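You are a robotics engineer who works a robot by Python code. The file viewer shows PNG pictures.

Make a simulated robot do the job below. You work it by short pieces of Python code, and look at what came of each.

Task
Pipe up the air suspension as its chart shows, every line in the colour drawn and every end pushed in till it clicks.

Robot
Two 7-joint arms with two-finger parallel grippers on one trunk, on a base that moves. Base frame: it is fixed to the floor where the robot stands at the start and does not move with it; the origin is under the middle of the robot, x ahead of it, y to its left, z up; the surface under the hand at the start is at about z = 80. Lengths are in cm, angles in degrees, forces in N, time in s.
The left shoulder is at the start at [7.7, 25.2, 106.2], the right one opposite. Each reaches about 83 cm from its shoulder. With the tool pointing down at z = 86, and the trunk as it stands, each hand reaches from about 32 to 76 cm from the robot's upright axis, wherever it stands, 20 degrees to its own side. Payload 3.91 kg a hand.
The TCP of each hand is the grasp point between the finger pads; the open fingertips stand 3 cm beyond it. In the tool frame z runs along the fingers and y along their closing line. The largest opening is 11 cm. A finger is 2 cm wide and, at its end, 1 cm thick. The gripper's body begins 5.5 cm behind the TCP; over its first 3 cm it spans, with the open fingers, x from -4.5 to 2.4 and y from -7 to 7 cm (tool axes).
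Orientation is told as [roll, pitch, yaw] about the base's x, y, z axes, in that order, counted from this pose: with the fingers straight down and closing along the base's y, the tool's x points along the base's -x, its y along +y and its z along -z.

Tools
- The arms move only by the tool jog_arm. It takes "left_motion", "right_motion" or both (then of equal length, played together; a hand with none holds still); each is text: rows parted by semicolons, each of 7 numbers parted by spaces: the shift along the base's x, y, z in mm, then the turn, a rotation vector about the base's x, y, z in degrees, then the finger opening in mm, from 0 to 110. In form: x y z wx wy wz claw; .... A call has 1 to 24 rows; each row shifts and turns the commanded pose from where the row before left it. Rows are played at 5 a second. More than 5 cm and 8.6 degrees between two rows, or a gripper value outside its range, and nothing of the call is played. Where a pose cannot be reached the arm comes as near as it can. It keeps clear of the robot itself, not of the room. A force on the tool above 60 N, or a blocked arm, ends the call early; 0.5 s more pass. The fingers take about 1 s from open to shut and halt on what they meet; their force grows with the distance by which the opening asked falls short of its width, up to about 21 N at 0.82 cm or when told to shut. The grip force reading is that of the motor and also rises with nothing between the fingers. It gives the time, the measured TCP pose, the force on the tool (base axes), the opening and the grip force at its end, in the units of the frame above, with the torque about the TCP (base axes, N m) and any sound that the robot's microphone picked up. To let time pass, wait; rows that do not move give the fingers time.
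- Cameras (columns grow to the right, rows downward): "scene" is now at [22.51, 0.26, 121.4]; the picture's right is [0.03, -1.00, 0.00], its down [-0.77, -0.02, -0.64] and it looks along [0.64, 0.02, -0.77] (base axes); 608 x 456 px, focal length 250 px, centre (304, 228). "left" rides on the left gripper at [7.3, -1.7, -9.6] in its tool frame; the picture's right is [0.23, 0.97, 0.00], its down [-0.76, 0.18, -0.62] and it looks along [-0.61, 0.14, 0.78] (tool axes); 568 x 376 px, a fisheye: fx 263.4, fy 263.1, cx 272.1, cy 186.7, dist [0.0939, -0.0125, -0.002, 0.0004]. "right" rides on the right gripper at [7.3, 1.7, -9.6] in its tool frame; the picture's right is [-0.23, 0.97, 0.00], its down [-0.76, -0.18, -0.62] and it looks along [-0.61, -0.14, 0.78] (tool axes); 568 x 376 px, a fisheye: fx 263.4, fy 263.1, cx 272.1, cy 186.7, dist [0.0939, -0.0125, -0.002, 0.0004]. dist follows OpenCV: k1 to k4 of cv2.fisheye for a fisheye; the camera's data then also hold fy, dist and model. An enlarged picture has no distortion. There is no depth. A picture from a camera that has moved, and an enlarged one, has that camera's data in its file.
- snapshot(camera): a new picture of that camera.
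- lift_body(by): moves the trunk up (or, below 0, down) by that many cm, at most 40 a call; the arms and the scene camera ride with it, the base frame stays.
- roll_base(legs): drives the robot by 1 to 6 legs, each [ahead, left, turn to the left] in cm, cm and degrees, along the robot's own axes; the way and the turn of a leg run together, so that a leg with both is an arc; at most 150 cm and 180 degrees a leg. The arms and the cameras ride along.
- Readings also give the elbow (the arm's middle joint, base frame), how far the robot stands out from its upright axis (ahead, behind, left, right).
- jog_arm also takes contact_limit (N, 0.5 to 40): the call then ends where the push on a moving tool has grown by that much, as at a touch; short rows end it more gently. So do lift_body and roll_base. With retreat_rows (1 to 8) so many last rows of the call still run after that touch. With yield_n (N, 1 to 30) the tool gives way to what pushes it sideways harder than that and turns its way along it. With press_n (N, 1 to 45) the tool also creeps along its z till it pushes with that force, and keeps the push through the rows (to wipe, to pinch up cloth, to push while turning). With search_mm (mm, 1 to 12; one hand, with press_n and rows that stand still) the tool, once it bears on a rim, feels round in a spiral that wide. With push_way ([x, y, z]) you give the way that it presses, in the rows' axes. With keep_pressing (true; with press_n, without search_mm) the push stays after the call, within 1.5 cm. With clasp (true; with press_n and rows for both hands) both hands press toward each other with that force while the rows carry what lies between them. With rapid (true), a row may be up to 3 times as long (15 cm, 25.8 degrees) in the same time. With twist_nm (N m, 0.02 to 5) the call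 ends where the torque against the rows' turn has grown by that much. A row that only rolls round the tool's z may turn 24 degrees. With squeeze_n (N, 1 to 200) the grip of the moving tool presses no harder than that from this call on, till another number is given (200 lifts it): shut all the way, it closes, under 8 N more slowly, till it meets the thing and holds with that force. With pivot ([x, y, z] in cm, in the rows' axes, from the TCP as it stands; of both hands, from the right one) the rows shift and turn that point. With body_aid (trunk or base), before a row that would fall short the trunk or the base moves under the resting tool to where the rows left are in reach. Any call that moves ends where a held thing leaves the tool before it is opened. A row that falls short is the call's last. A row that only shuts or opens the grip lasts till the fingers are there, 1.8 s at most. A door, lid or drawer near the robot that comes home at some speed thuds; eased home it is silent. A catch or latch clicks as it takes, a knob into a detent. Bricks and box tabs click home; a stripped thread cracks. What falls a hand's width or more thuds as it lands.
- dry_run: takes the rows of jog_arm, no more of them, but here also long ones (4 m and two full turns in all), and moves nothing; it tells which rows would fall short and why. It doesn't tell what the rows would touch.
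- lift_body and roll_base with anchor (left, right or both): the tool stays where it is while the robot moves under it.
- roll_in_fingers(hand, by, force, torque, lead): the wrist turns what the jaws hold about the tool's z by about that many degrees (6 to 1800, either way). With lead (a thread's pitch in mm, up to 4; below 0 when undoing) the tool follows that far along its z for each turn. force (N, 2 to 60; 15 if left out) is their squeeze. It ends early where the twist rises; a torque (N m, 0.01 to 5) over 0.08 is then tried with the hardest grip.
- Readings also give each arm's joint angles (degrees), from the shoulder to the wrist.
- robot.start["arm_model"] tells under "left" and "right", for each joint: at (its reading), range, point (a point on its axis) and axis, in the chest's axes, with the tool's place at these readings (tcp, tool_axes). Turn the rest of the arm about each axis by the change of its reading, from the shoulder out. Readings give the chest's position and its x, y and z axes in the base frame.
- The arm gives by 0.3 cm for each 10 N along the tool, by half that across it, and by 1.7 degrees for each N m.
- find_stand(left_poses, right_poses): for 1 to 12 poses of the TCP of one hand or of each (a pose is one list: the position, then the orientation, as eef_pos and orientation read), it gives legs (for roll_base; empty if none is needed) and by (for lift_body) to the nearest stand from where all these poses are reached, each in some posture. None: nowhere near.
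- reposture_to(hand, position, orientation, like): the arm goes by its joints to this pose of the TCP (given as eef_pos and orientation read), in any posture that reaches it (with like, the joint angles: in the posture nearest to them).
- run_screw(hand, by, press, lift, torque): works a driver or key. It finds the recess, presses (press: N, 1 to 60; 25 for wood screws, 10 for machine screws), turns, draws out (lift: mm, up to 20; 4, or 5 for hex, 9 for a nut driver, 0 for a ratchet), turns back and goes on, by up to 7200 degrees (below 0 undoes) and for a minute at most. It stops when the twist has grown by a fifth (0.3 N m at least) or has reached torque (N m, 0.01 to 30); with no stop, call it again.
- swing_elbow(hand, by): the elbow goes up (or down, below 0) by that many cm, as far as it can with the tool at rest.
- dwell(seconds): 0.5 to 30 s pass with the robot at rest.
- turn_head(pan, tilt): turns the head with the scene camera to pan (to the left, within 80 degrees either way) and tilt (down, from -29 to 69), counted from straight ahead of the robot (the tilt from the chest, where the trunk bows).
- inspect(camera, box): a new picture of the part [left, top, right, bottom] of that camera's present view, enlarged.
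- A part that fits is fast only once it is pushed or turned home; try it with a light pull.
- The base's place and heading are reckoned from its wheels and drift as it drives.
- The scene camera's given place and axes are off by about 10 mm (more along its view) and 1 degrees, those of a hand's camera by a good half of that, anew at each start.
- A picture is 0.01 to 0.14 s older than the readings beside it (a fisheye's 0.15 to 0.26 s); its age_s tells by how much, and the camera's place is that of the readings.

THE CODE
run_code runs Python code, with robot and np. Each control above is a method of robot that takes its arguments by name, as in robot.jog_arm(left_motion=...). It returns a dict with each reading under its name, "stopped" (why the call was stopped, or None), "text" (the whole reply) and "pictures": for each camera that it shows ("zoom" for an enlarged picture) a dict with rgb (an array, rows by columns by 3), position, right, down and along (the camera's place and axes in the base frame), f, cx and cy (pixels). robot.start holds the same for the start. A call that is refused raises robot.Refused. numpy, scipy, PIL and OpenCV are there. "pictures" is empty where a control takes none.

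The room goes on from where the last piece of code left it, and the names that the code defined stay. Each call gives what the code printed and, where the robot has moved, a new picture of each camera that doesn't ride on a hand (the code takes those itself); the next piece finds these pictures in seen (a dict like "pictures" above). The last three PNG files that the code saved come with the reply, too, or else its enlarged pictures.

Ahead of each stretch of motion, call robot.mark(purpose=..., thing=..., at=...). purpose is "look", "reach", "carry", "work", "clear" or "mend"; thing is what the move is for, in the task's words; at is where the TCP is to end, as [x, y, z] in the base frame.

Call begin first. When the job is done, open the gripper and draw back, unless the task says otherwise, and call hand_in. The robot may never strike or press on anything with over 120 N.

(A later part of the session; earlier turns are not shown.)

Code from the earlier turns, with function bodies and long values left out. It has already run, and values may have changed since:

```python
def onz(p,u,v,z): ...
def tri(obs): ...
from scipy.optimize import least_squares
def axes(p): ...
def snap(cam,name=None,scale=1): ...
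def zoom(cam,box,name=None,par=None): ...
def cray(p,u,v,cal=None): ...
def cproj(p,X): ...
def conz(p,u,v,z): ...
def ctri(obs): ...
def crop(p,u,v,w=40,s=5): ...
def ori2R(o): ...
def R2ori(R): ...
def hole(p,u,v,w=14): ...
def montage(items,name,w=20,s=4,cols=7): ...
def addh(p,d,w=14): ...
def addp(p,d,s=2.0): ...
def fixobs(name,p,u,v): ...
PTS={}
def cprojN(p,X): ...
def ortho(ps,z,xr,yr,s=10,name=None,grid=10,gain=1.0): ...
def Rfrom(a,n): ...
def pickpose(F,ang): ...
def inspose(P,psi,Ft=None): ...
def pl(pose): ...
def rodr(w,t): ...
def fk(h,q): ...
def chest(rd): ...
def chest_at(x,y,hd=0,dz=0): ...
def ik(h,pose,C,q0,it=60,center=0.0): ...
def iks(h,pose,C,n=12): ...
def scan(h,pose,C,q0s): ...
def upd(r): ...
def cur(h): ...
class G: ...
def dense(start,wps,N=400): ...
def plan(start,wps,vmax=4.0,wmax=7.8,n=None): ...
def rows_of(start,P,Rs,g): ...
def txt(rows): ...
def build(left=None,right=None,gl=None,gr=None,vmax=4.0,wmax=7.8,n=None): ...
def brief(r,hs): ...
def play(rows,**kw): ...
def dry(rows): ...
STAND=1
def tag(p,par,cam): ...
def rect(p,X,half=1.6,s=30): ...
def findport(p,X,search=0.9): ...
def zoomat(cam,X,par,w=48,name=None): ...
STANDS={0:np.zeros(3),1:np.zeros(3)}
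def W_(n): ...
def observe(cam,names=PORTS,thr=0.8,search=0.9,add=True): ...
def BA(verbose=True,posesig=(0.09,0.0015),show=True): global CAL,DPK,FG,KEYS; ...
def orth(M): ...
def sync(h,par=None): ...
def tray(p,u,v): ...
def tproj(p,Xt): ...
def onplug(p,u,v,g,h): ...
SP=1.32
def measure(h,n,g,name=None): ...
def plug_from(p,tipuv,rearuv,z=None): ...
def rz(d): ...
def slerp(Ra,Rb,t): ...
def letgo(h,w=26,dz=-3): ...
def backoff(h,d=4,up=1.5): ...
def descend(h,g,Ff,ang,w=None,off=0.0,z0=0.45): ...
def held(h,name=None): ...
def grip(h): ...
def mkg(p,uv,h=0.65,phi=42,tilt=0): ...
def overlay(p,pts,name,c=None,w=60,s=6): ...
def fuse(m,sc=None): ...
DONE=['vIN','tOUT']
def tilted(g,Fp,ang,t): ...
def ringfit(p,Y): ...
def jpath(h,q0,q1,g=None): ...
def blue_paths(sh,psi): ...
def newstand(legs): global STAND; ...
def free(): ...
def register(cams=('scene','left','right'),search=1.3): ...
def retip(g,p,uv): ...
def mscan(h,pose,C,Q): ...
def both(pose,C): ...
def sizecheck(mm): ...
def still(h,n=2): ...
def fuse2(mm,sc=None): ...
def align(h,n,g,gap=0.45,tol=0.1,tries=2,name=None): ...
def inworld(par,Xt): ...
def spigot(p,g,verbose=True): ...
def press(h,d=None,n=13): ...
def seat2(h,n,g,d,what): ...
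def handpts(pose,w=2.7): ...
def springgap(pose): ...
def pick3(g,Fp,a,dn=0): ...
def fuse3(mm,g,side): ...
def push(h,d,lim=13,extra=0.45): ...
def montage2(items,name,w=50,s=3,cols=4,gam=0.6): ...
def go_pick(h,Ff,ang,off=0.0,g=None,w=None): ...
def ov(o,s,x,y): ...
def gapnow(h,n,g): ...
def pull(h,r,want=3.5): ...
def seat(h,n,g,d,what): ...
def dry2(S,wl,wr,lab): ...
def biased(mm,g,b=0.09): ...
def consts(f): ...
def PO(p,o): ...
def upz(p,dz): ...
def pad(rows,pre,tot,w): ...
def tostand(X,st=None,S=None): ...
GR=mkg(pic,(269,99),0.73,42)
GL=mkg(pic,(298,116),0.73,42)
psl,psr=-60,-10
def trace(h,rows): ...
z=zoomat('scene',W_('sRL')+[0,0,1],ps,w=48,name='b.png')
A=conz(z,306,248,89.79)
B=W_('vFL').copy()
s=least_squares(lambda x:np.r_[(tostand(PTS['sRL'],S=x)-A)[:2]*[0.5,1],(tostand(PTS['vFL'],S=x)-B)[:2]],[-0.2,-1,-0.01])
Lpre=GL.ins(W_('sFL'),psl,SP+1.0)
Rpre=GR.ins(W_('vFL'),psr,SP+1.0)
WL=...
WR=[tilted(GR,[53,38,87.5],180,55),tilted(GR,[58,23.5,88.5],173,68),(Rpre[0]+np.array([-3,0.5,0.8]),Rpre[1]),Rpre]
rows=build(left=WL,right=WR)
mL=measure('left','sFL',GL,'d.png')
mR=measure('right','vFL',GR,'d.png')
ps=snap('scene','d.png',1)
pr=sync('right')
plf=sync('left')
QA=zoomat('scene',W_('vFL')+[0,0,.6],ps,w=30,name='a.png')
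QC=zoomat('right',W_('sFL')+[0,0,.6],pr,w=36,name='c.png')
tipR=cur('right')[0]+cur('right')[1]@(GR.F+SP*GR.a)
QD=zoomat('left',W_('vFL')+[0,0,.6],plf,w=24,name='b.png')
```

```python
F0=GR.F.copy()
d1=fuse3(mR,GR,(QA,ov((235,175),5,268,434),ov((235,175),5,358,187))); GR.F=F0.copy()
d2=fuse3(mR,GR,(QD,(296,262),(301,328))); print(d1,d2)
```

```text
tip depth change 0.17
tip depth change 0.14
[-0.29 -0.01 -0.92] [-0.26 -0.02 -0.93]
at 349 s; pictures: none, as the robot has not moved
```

```python
r=seat('right','vFL',GR,(d1+d2)/2,'red line into valve block FL')
held('right','a.png')
plf=sync('left'); QD=zoomat('left',W_('vFL')+[0,0,.6],plf,w=24,name='b.png')
```

```text
t=352.8 stopped=stopped in row 16 (right hand): the force on the tool changed by as much as was asked; the commanded pose now lies on the row's line, as far along as the tool got
 right pos [64.97, 15.54, 89.14] ori [-0.2, -42.5, -9.6] F [-1.5, 0.4, 3.8] T [0.0, 0.02, -0.01] w 1.17 gf 21.2 q [128.2, 79.1, -101.7, 127.6, 50.7, -59.4, 60.9] el [26.73, 0.66, 106.07]
  >> right joints allow a turn about the tool's z of: [110.0, -240.0] | heard: snap | stopped in row 16 (right hand): the force on the tool changed by as much as was asked; the commanded pose now lies on the row's line, as far along as the tool got
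front-port [-0.01  0.22 -0.1 ]
t=353.4 stopped=None
 right pos [64.84, 15.51, 89.28] ori [0.2, -41.6, -10.0] F [-0.8, 3.6, -5.5] T [0.11, 0.08, 0.08] w 1.17 gf 20.7 q [128.4, 78.9, -101.4, 127.2, 52.3, -59.8, 60.3] el [26.8, 0.73, 106.32]
  >> left_mean force: [0.24, -0.21, 0.26] | right_mean force: [-0.87, 2.56, -4.94] | right joints allow a turn about the tool's z of: [110.0, -240.0]
front-port [-0.19  0.21  0.01]
vFL HOLDS
at 353 s; pictures: scene, a.png, b.png
```

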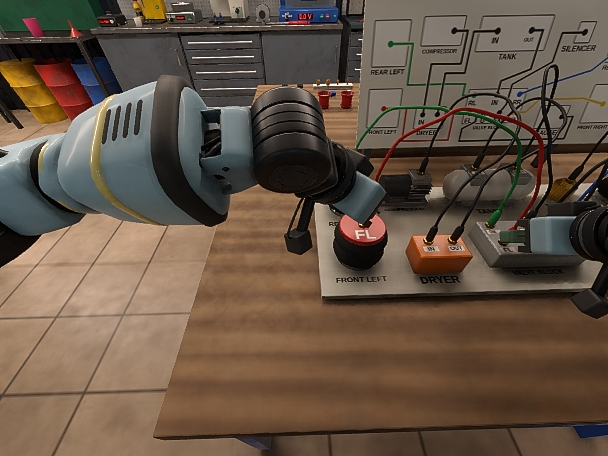

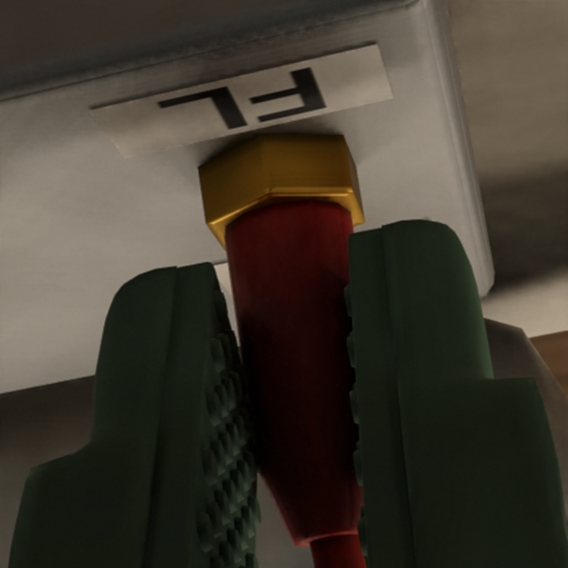

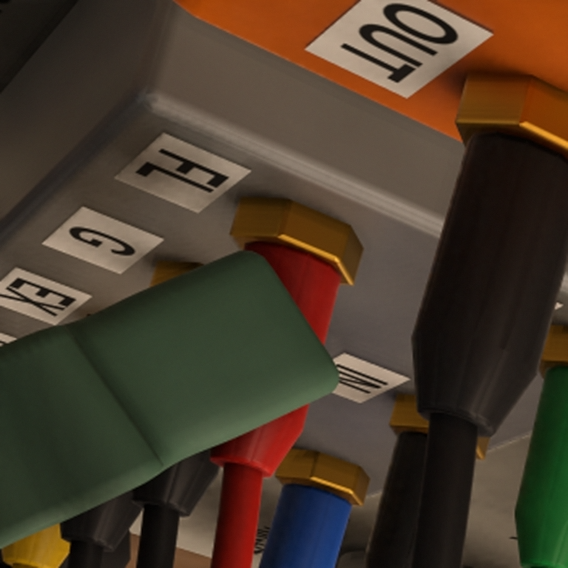

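```python
def camsee(pose,X):
    P,R=pose; c=P+R@np.array([7.3,1.7,-9.6]); v=R.T@(X-c)
    x,y,z=v@np.array([-0.23,0.97,0]),v@np.array([-0.76,-0.18,-0.62]),v@np.array([-0.61,-0.14,0.78])
    th=np.arctan2(np.hypot(x,y),z); td=th*(1+0.0939*th**2-0.0125*th**4); k=263.4*td/np.hypot(x,y)
    return c.round(1),round(272+k*x),round(187+k*y)
X=W_('sFL')+[0,0,.5]
for pz in [PO([57,16,96],[0,-35,15]),PO([57,16,96],[0,-42,25]),PO([58,17,95],[0,-42,20]),PO([57,18,95],[0,-40,30])]:
    print(camsee(pz,X)); dry(build(right=[backoff('right',4,0.5),pz],gr=26))
```

```text
(array([45.5, 14.7, 99.7]), 444, 160)
dry 6 rows: every row is in reach
(array([45.5, 12.5, 98.2]), 406, 151)
dry 7 rows: every row is in reach
(array([46.3, 14.5, 97.2]), 425, 151)
dry 7 rows: every row is in reach
(array([46. , 13.6, 97.7]), 383, 170)
dry 8 rows: every row is in reach
at 353 s; pictures: scene
```

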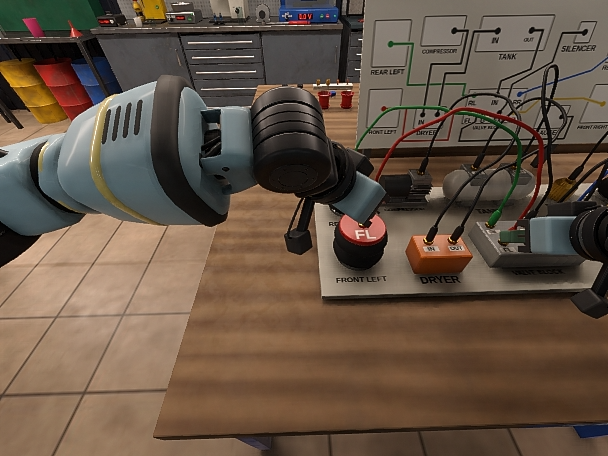

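```python
pz=PO([56,15,96],[0,-35,12])
robot.mark(purpose='clear',thing='red line at valve block FL',at=[56,15,96])
play({'right':[[0,0,-1,0,0,0,26]]})
rows=build(right=[backoff('right',4,0.5),pz],gr=26)
for h in rows: rows[h]=[list(r) for r in rows[h]]+[[0,0,0,0,0,0,rows[h][-1][6]]]*2
play(rows)
mL=measure('left','sFL',GL,'b.png')
pr=sync('right'); QC=zoomat('right',W_('sFL')+[0,0,.6],pr,w=24,name='a.png')
```

```text
t=354.2 stopped=None
 right pos [64.98, 15.44, 89.39] ori [0.4, -42.2, -10.0] F [0.1, 0.5, -1.0] T [0.05, 0.0, 0.02] w 2.54 gf 0.1 q [128.4, 79.2, -101.2, 127.4, 52.0, -59.6, 60.3] el [26.59, 0.96, 106.3]
  >> right joints allow a turn about the tool's z of: [110.0, -240.0]
t=356.0 stopped=None
 right pos [56.04, 14.86, 95.76] ori [-0.3, -35.1, 11.9] F [-0.3, -0.5, 0.0] T [-0.03, -0.01, 0.03] w 2.54 gf 0.1 q [135.3, 95.3, -90.9, 132.6, 86.6, -66.2, 18.3] el [17.6, 0.71, 105.72]
  >> left_mean force: [0.08, 0.12, -0.54] | right_mean force: [-0.29, -0.28, -0.04] | right joints allow a turn about the tool's z of: [150.0, -190.0]
score 0.86 tip [71.61 40.33 90.64] map [71.78 40.44 89.79] onz [71.97 40.47 89.79] nearest [71.93 40.52 89.84] axis [-0.   -0.01 -1.  ]
at 356 s; pictures: scene, b.png, a.png
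```

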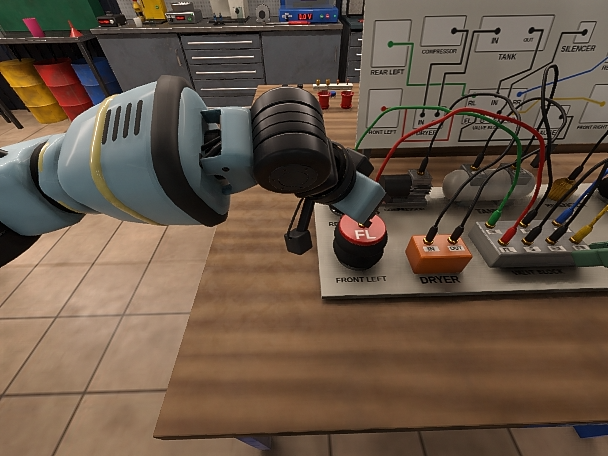

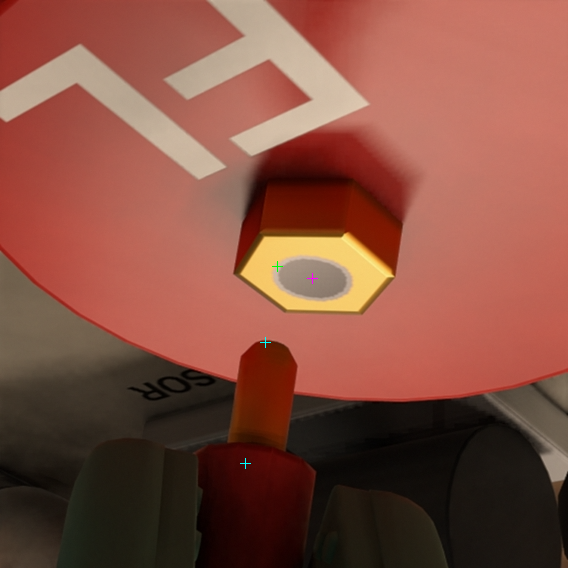

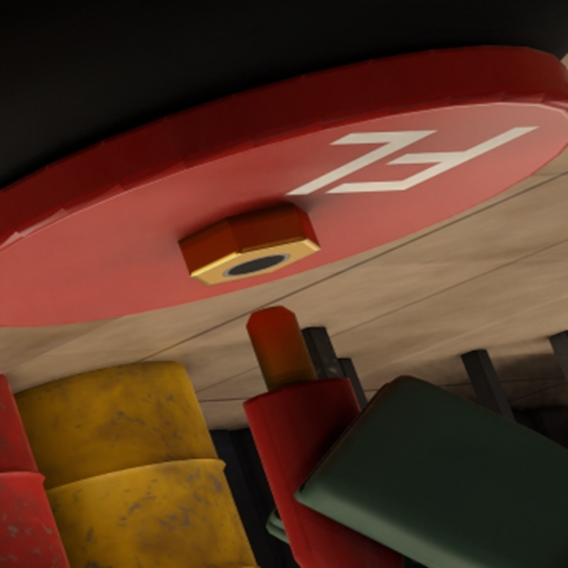

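```python
retip(GL,mL[4],(269,343)); mL=measure('left','sFL',GL,'b.png')
print(biased(mL,GL))
dL=fuse3(mL,GL,(QC,(256,265),(269,311))); print(dL)
```

```text
retip [ 0.01  0.04 -0.  ]
score 0.86 tip [71.64 40.35 90.64] map [71.78 40.44 89.79] onz [71.97 40.47 89.79] nearest [71.93 40.52 89.84] axis [-0.   -0.01 -1.  ]
size cue 0.07 72 [ 0.35  0.08 -0.87]
tip depth change 0.08
[ 0.23  0.24 -0.77]
at 356 s; pictures: b.png
```

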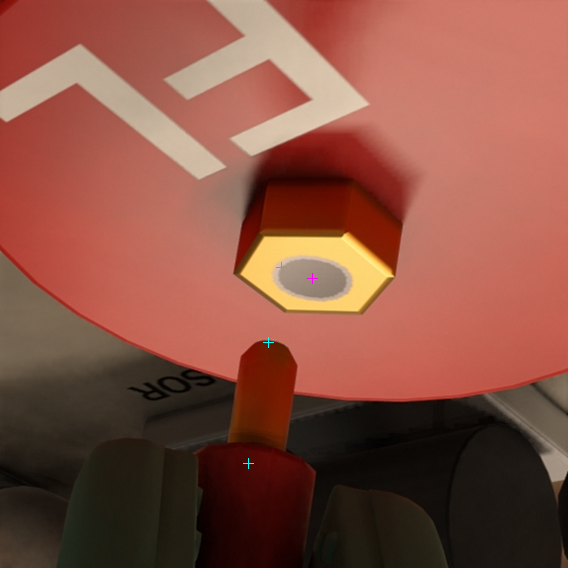

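```python
r=seat('left','sFL',GL,dL,'red line into front left spring')
held('left','b.png')
pr=sync('right'); QC=zoomat('right',W_('sFL')+[0,0,.6],pr,w=24,name='a.png')
```

```text
t=360.0 stopped=stopped in row 16 (left hand): the force on the tool changed by as much as was asked; the commanded pose now lies on the row's line, as far along as the tool got
 left pos [70.95, 42.4, 92.96] ori [-0.6, -42.9, -60.1] F [-3.2, 1.5, 2.6] T [-0.09, 0.03, -0.03] w 1.18 gf 21.5 q [118.5, 15.8, -83.9, 101.6, 61.4, -60.7, 40.2] el [64.61, 84.36, 104.28]
  >> left joints allow a turn about the tool's z of: [260.0, -170.0] | heard: snap | stopped in row 16 (left hand): the force on the tool changed by as much as was asked; the commanded pose now lies on the row's line, as far along as the tool got
front-port [0.03 0.19 0.  ]
t=360.6 stopped=None
 left pos [71.0, 42.35, 93.01] ori [-0.8, -41.9, -59.9] F [-2.7, 0.5, -3.2] T [-0.03, 0.13, -0.05] w 1.18 gf 20.8 q [118.8, 15.4, -83.8, 100.9, 62.8, -61.3, 39.5] el [64.14, 84.28, 104.31]
  >> left_mean force: [-2.3, -0.12, -3.51] | right_mean force: [0.3, 0.46, -0.32] | left joints allow a turn about the tool's z of: [250.0, -170.0]
front-port [0.05 0.18 0.02]
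sFL HOLDS
at 361 s; pictures: scene, b.png, a.png
```

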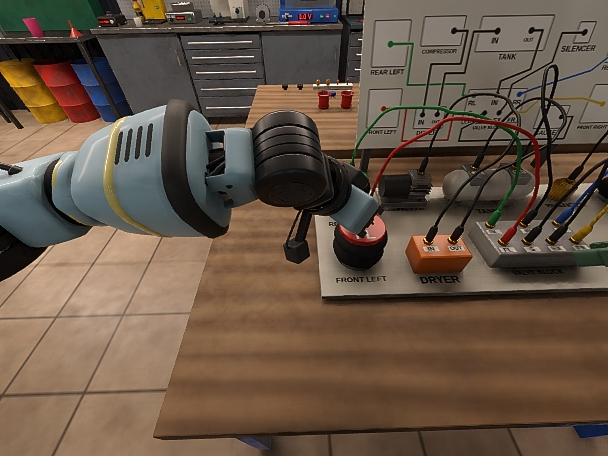

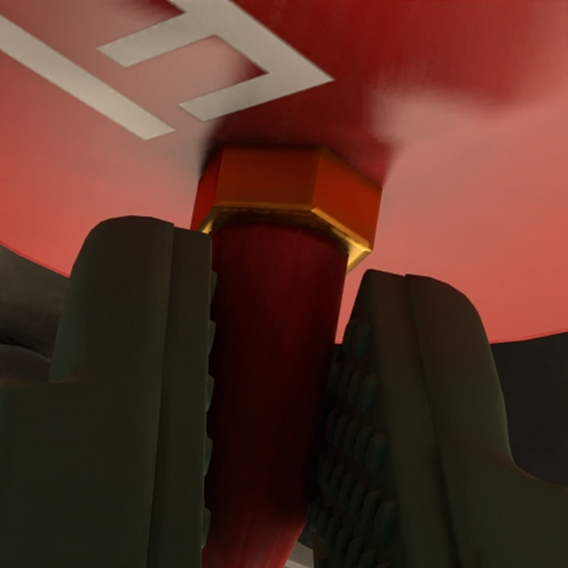

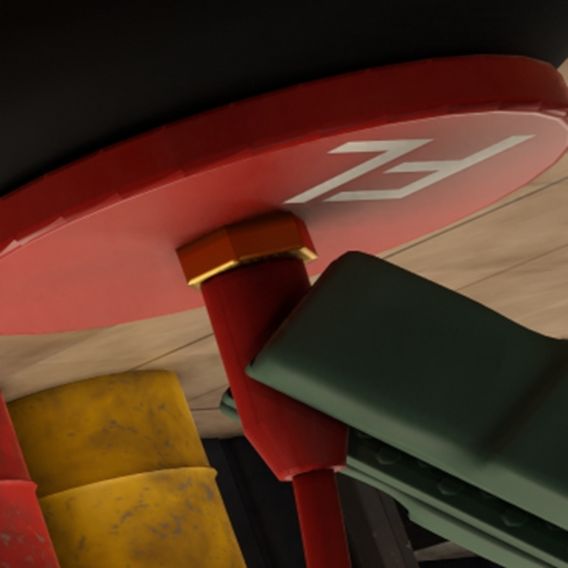

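```python
print(DONE,len(DONE))
def sheet(items,name,w,cols=3,size=330,gam=0.7):
    from PIL import Image,ImageDraw
    ims=[]
    for cam,par,n in items:
        z=zoomat(cam,W_(n)+[0,0,.5],par,w=w)
        if z is None: print(cam,n,'out of view'); continue
        a=(255*(z['rgb']/255.)**gam).astype(np.uint8); H,Wd=a.shape[:2]; m=min(H,Wd)
        a=a[(H-m)//2:(H+m)//2,(Wd-m)//2:(Wd+m)//2]
        im=Image.fromarray(a).resize((size,size),Image.BICUBIC)
        if cam!='scene': im=im.rotate(180)
        ImageDraw.Draw(im).text((4,4),cam+' '+n,fill=(0,255,255)); ims.append(im)
    rws=(len(ims)+cols-1)//cols; S_=Image.new('RGB',(cols*size,max(1,rws)*size))
    for i,im in enumerate(ims): S_.paste(im,((i%cols)*size,(i//cols)*size))
    S_.save(name)
plf=sync('left'); pr=sync('right')
sheet([('right',pr,n) for n in ['vFL','vG','vEX','vFR','vRL','vIN','vRR','dIN','dOUT','comp','tIN','tOUT']],'a.png',20,cols=4,size=300)
sheet([('left',plf,n) for n in ['vFL','vG','vEX','vFR','vRL','vIN','vRR','dIN','dOUT','gau','sFR','sil']],'b.png',14,cols=4,size=300)
```

```text
['vIN', 'tOUT', 'sil', 'vEX', 'sRR', 'vRR', 'dOUT', 'tIN', 'dIN', 'comp', 'sFR', 'vFR', 'sRL', 'vRL', 'vG', 'gau', 'vFL', 'sFL'] 18
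at 361 s; pictures: a.png, b.png
```

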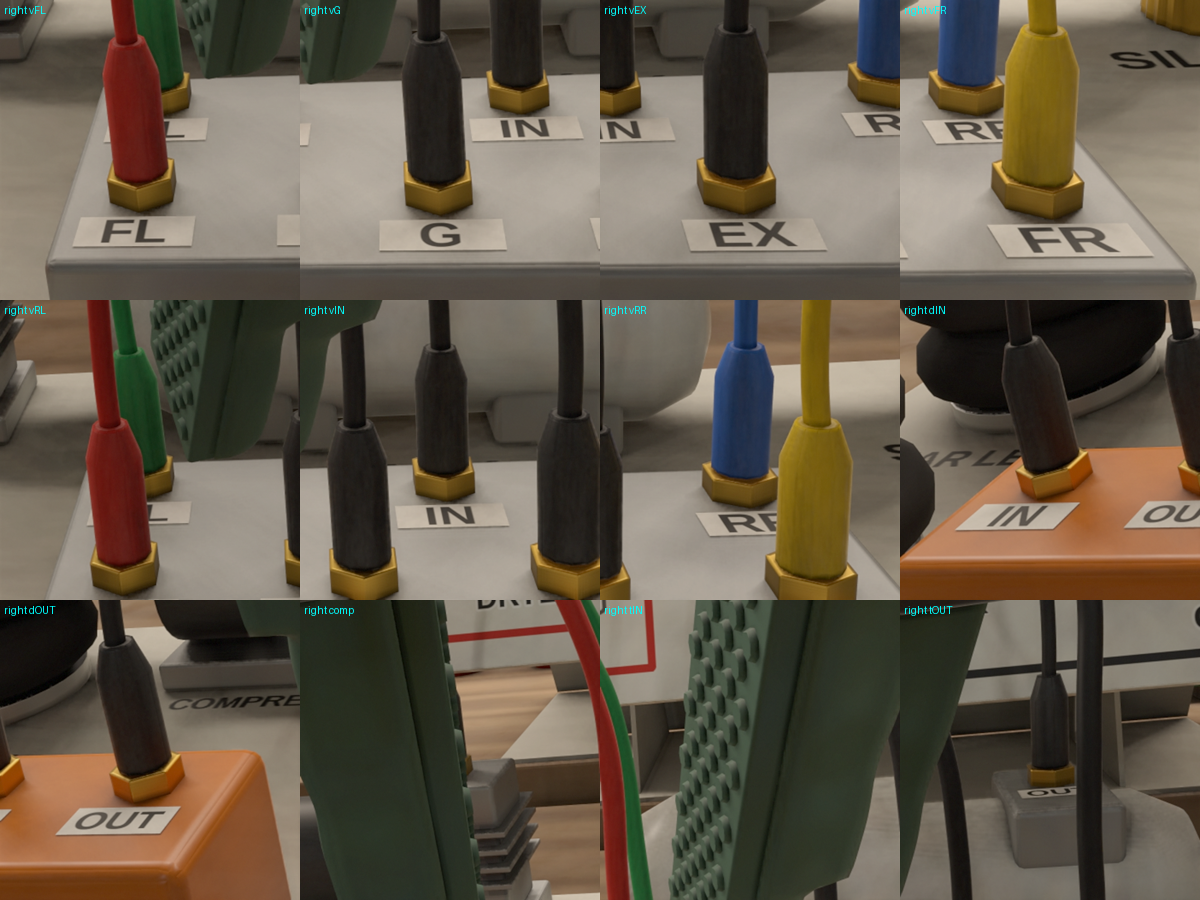

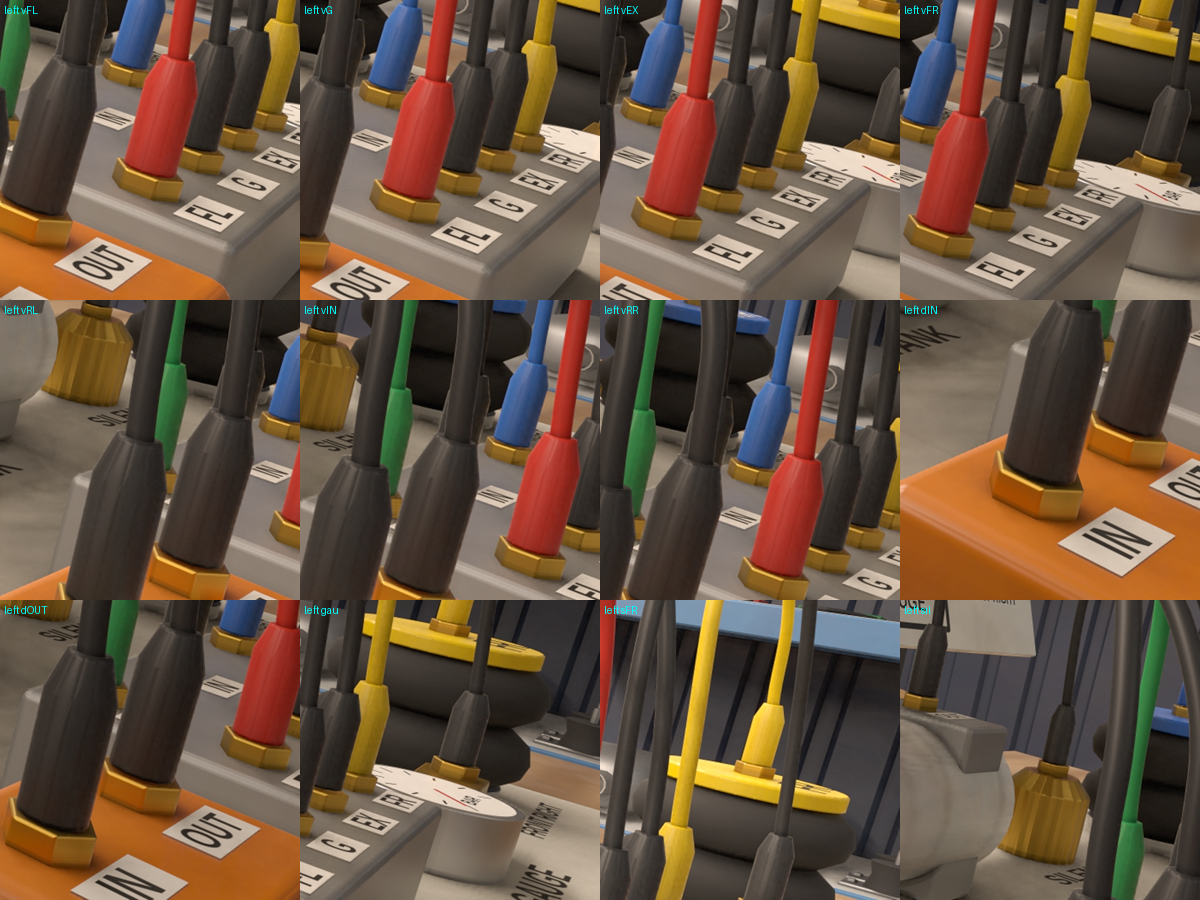

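```python
sheet([('right',pr,n) for n in ['vFL','vG','vEX','vFR','vIN','vRR']],'a.png',12,cols=3,size=420)
sheet([('right',pr,n) for n in ['sRR','sil','sFR','gau','sRL','tOUT']]+[('left',plf,n) for n in ['sRR','tIN','tOUT']],'b.png',12,cols=3,size=380)
```

```text
right sFR out of view
at 361 s; pictures: a.png, b.png
```

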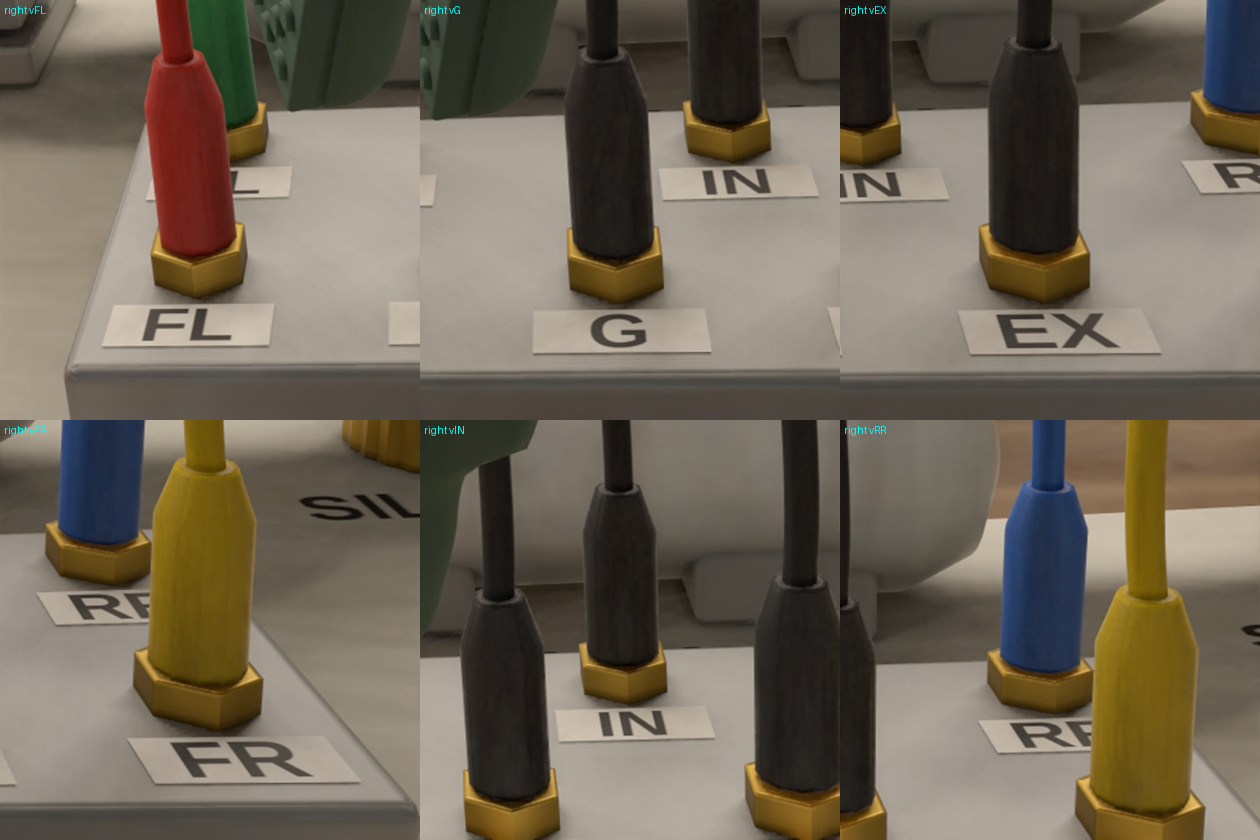

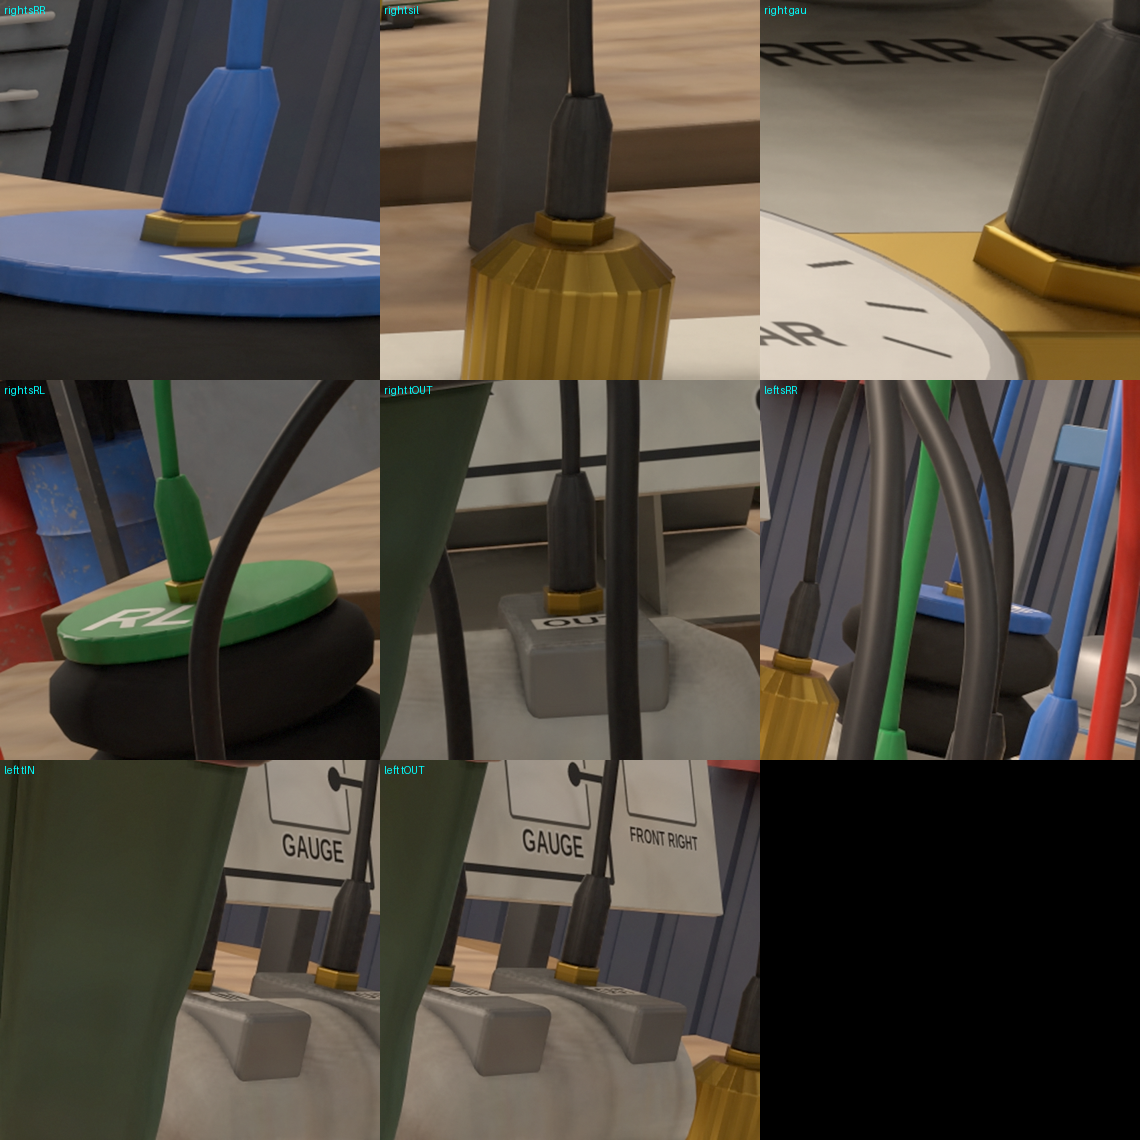

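```python
pz=PO([61,60,101],[0,-38,-58])
robot.mark(purpose='clear',thing='red line at front left spring',at=[61,60,101])
play({'left':[[0,0,-1,0,0,0,30]]})
rows=build(left=[backoff('left',5,0.5),pz],gl=30)
for h in rows: rows[h]=[list(r) for r in rows[h]]+[[0,0,0,0,0,0,rows[h][-1][6]]]*2
if dry(rows): play(rows)
ps=snap('scene','d.png',1)
zoom('scene',[320,60,608,276],'a.png',ps)
plf=sync('left'); pr=sync('right')
from PIL import Image
Image.fromarray(np.vstack([plf['rgb'][::-1,::-1],pr['rgb'][::-1,::-1]])).resize((1136,1504),Image.BICUBIC).save('b.png')
sheet([('scene',ps,n) for n in ['sFL','sRL','comp','tIN','tOUT','sil']]+[('left',plf,n) for n in ['sFL','comp','tIN']],'c.png',14,cols=3,size=330)
```

```text
t=361.4 stopped=None
 left pos [71.05, 42.34, 93.22] ori [-0.3, -42.2, -59.8] F [0.2, 0.2, -0.6] T [0.02, -0.02, 0.0] w 2.99 gf 0.0 q [119.0, 15.4, -83.8, 101.2, 62.0, -61.6, 40.3] el [64.74, 83.81, 104.23]
  >> left joints allow a turn about the tool's z of: [250.0, -170.0]
dry 9 rows: every row is in reach
t=363.3 stopped=None
 left pos [60.94, 59.96, 101.1] ori [0.2, -37.9, -58.6] F [0.3, -0.9, -0.1] T [0.01, 0.04, 0.0] w 2.99 gf 0.2 q [128.2, 42.5, -72.5, 136.5, 80.6, -75.4, 48.2] el [60.27, 99.72, 109.13]
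  >> left_mean force: [-0.18, 0.2, -0.01] | right_mean force: [-0.13, -0.27, -0.19] | left joints allow a turn about the tool's z of: [220.0, -130.0]
at 363 s; pictures: scene, a.png, b.png, c.png
```

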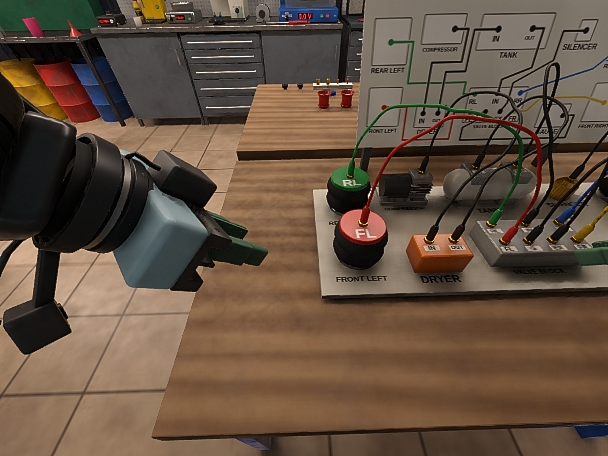

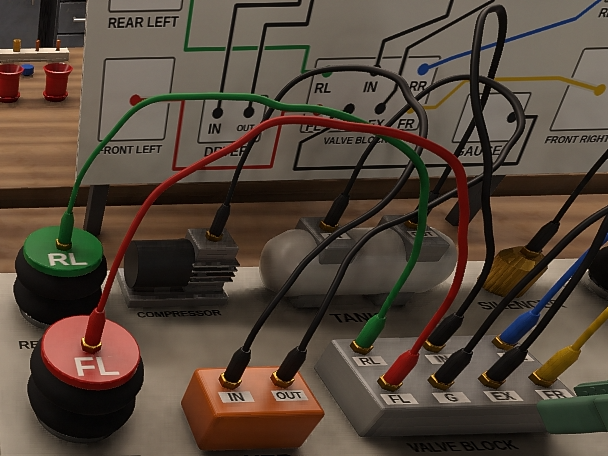

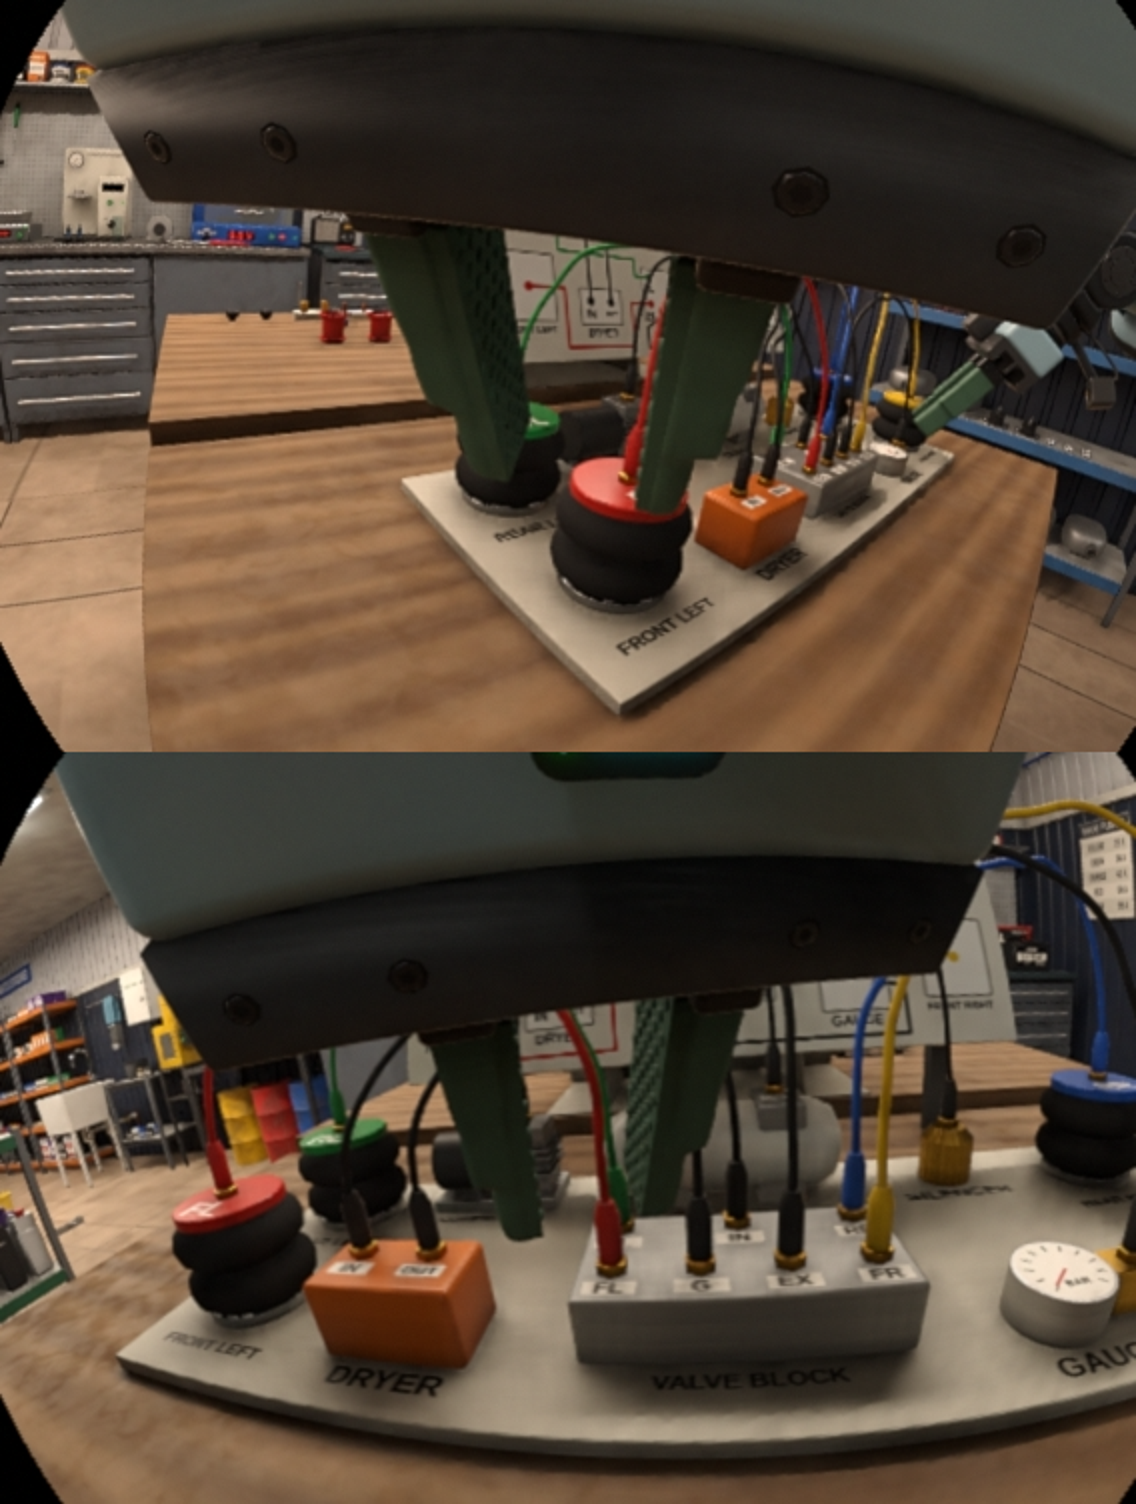

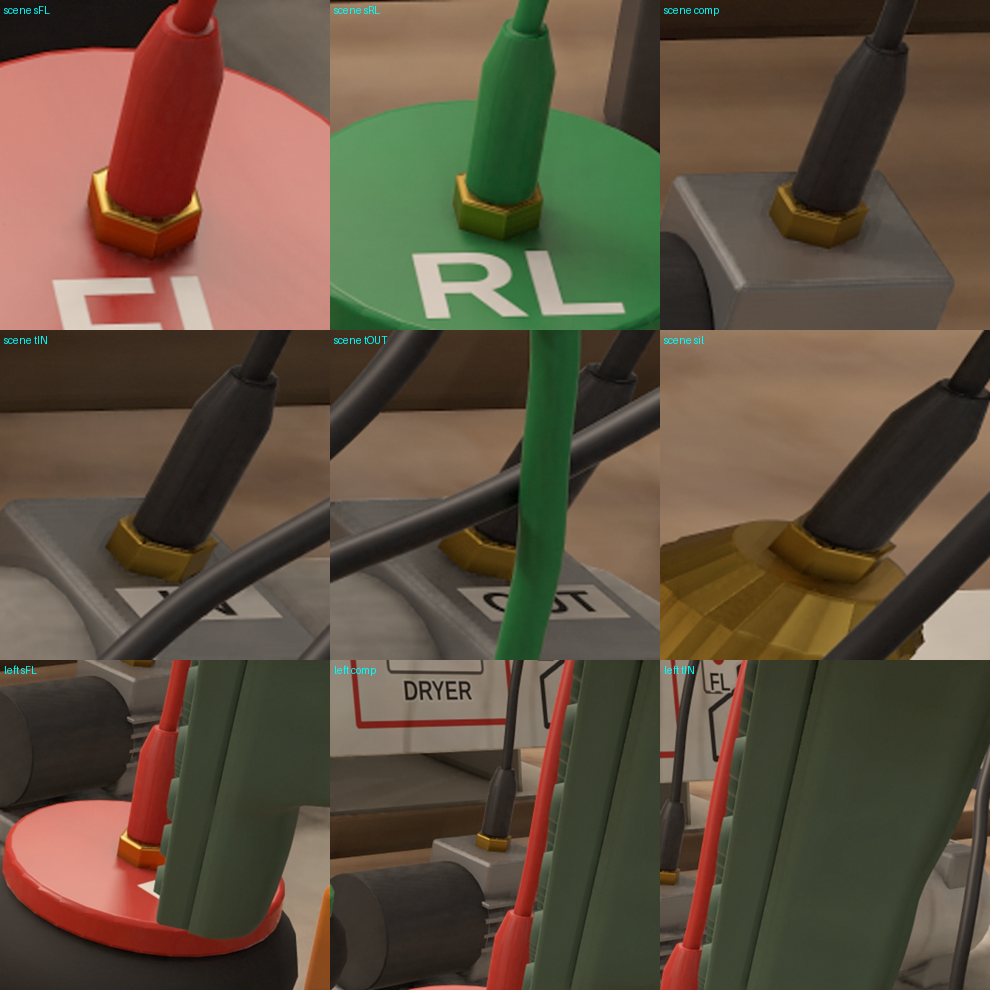

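Request:
hand_in()

```text
Handed in.
```

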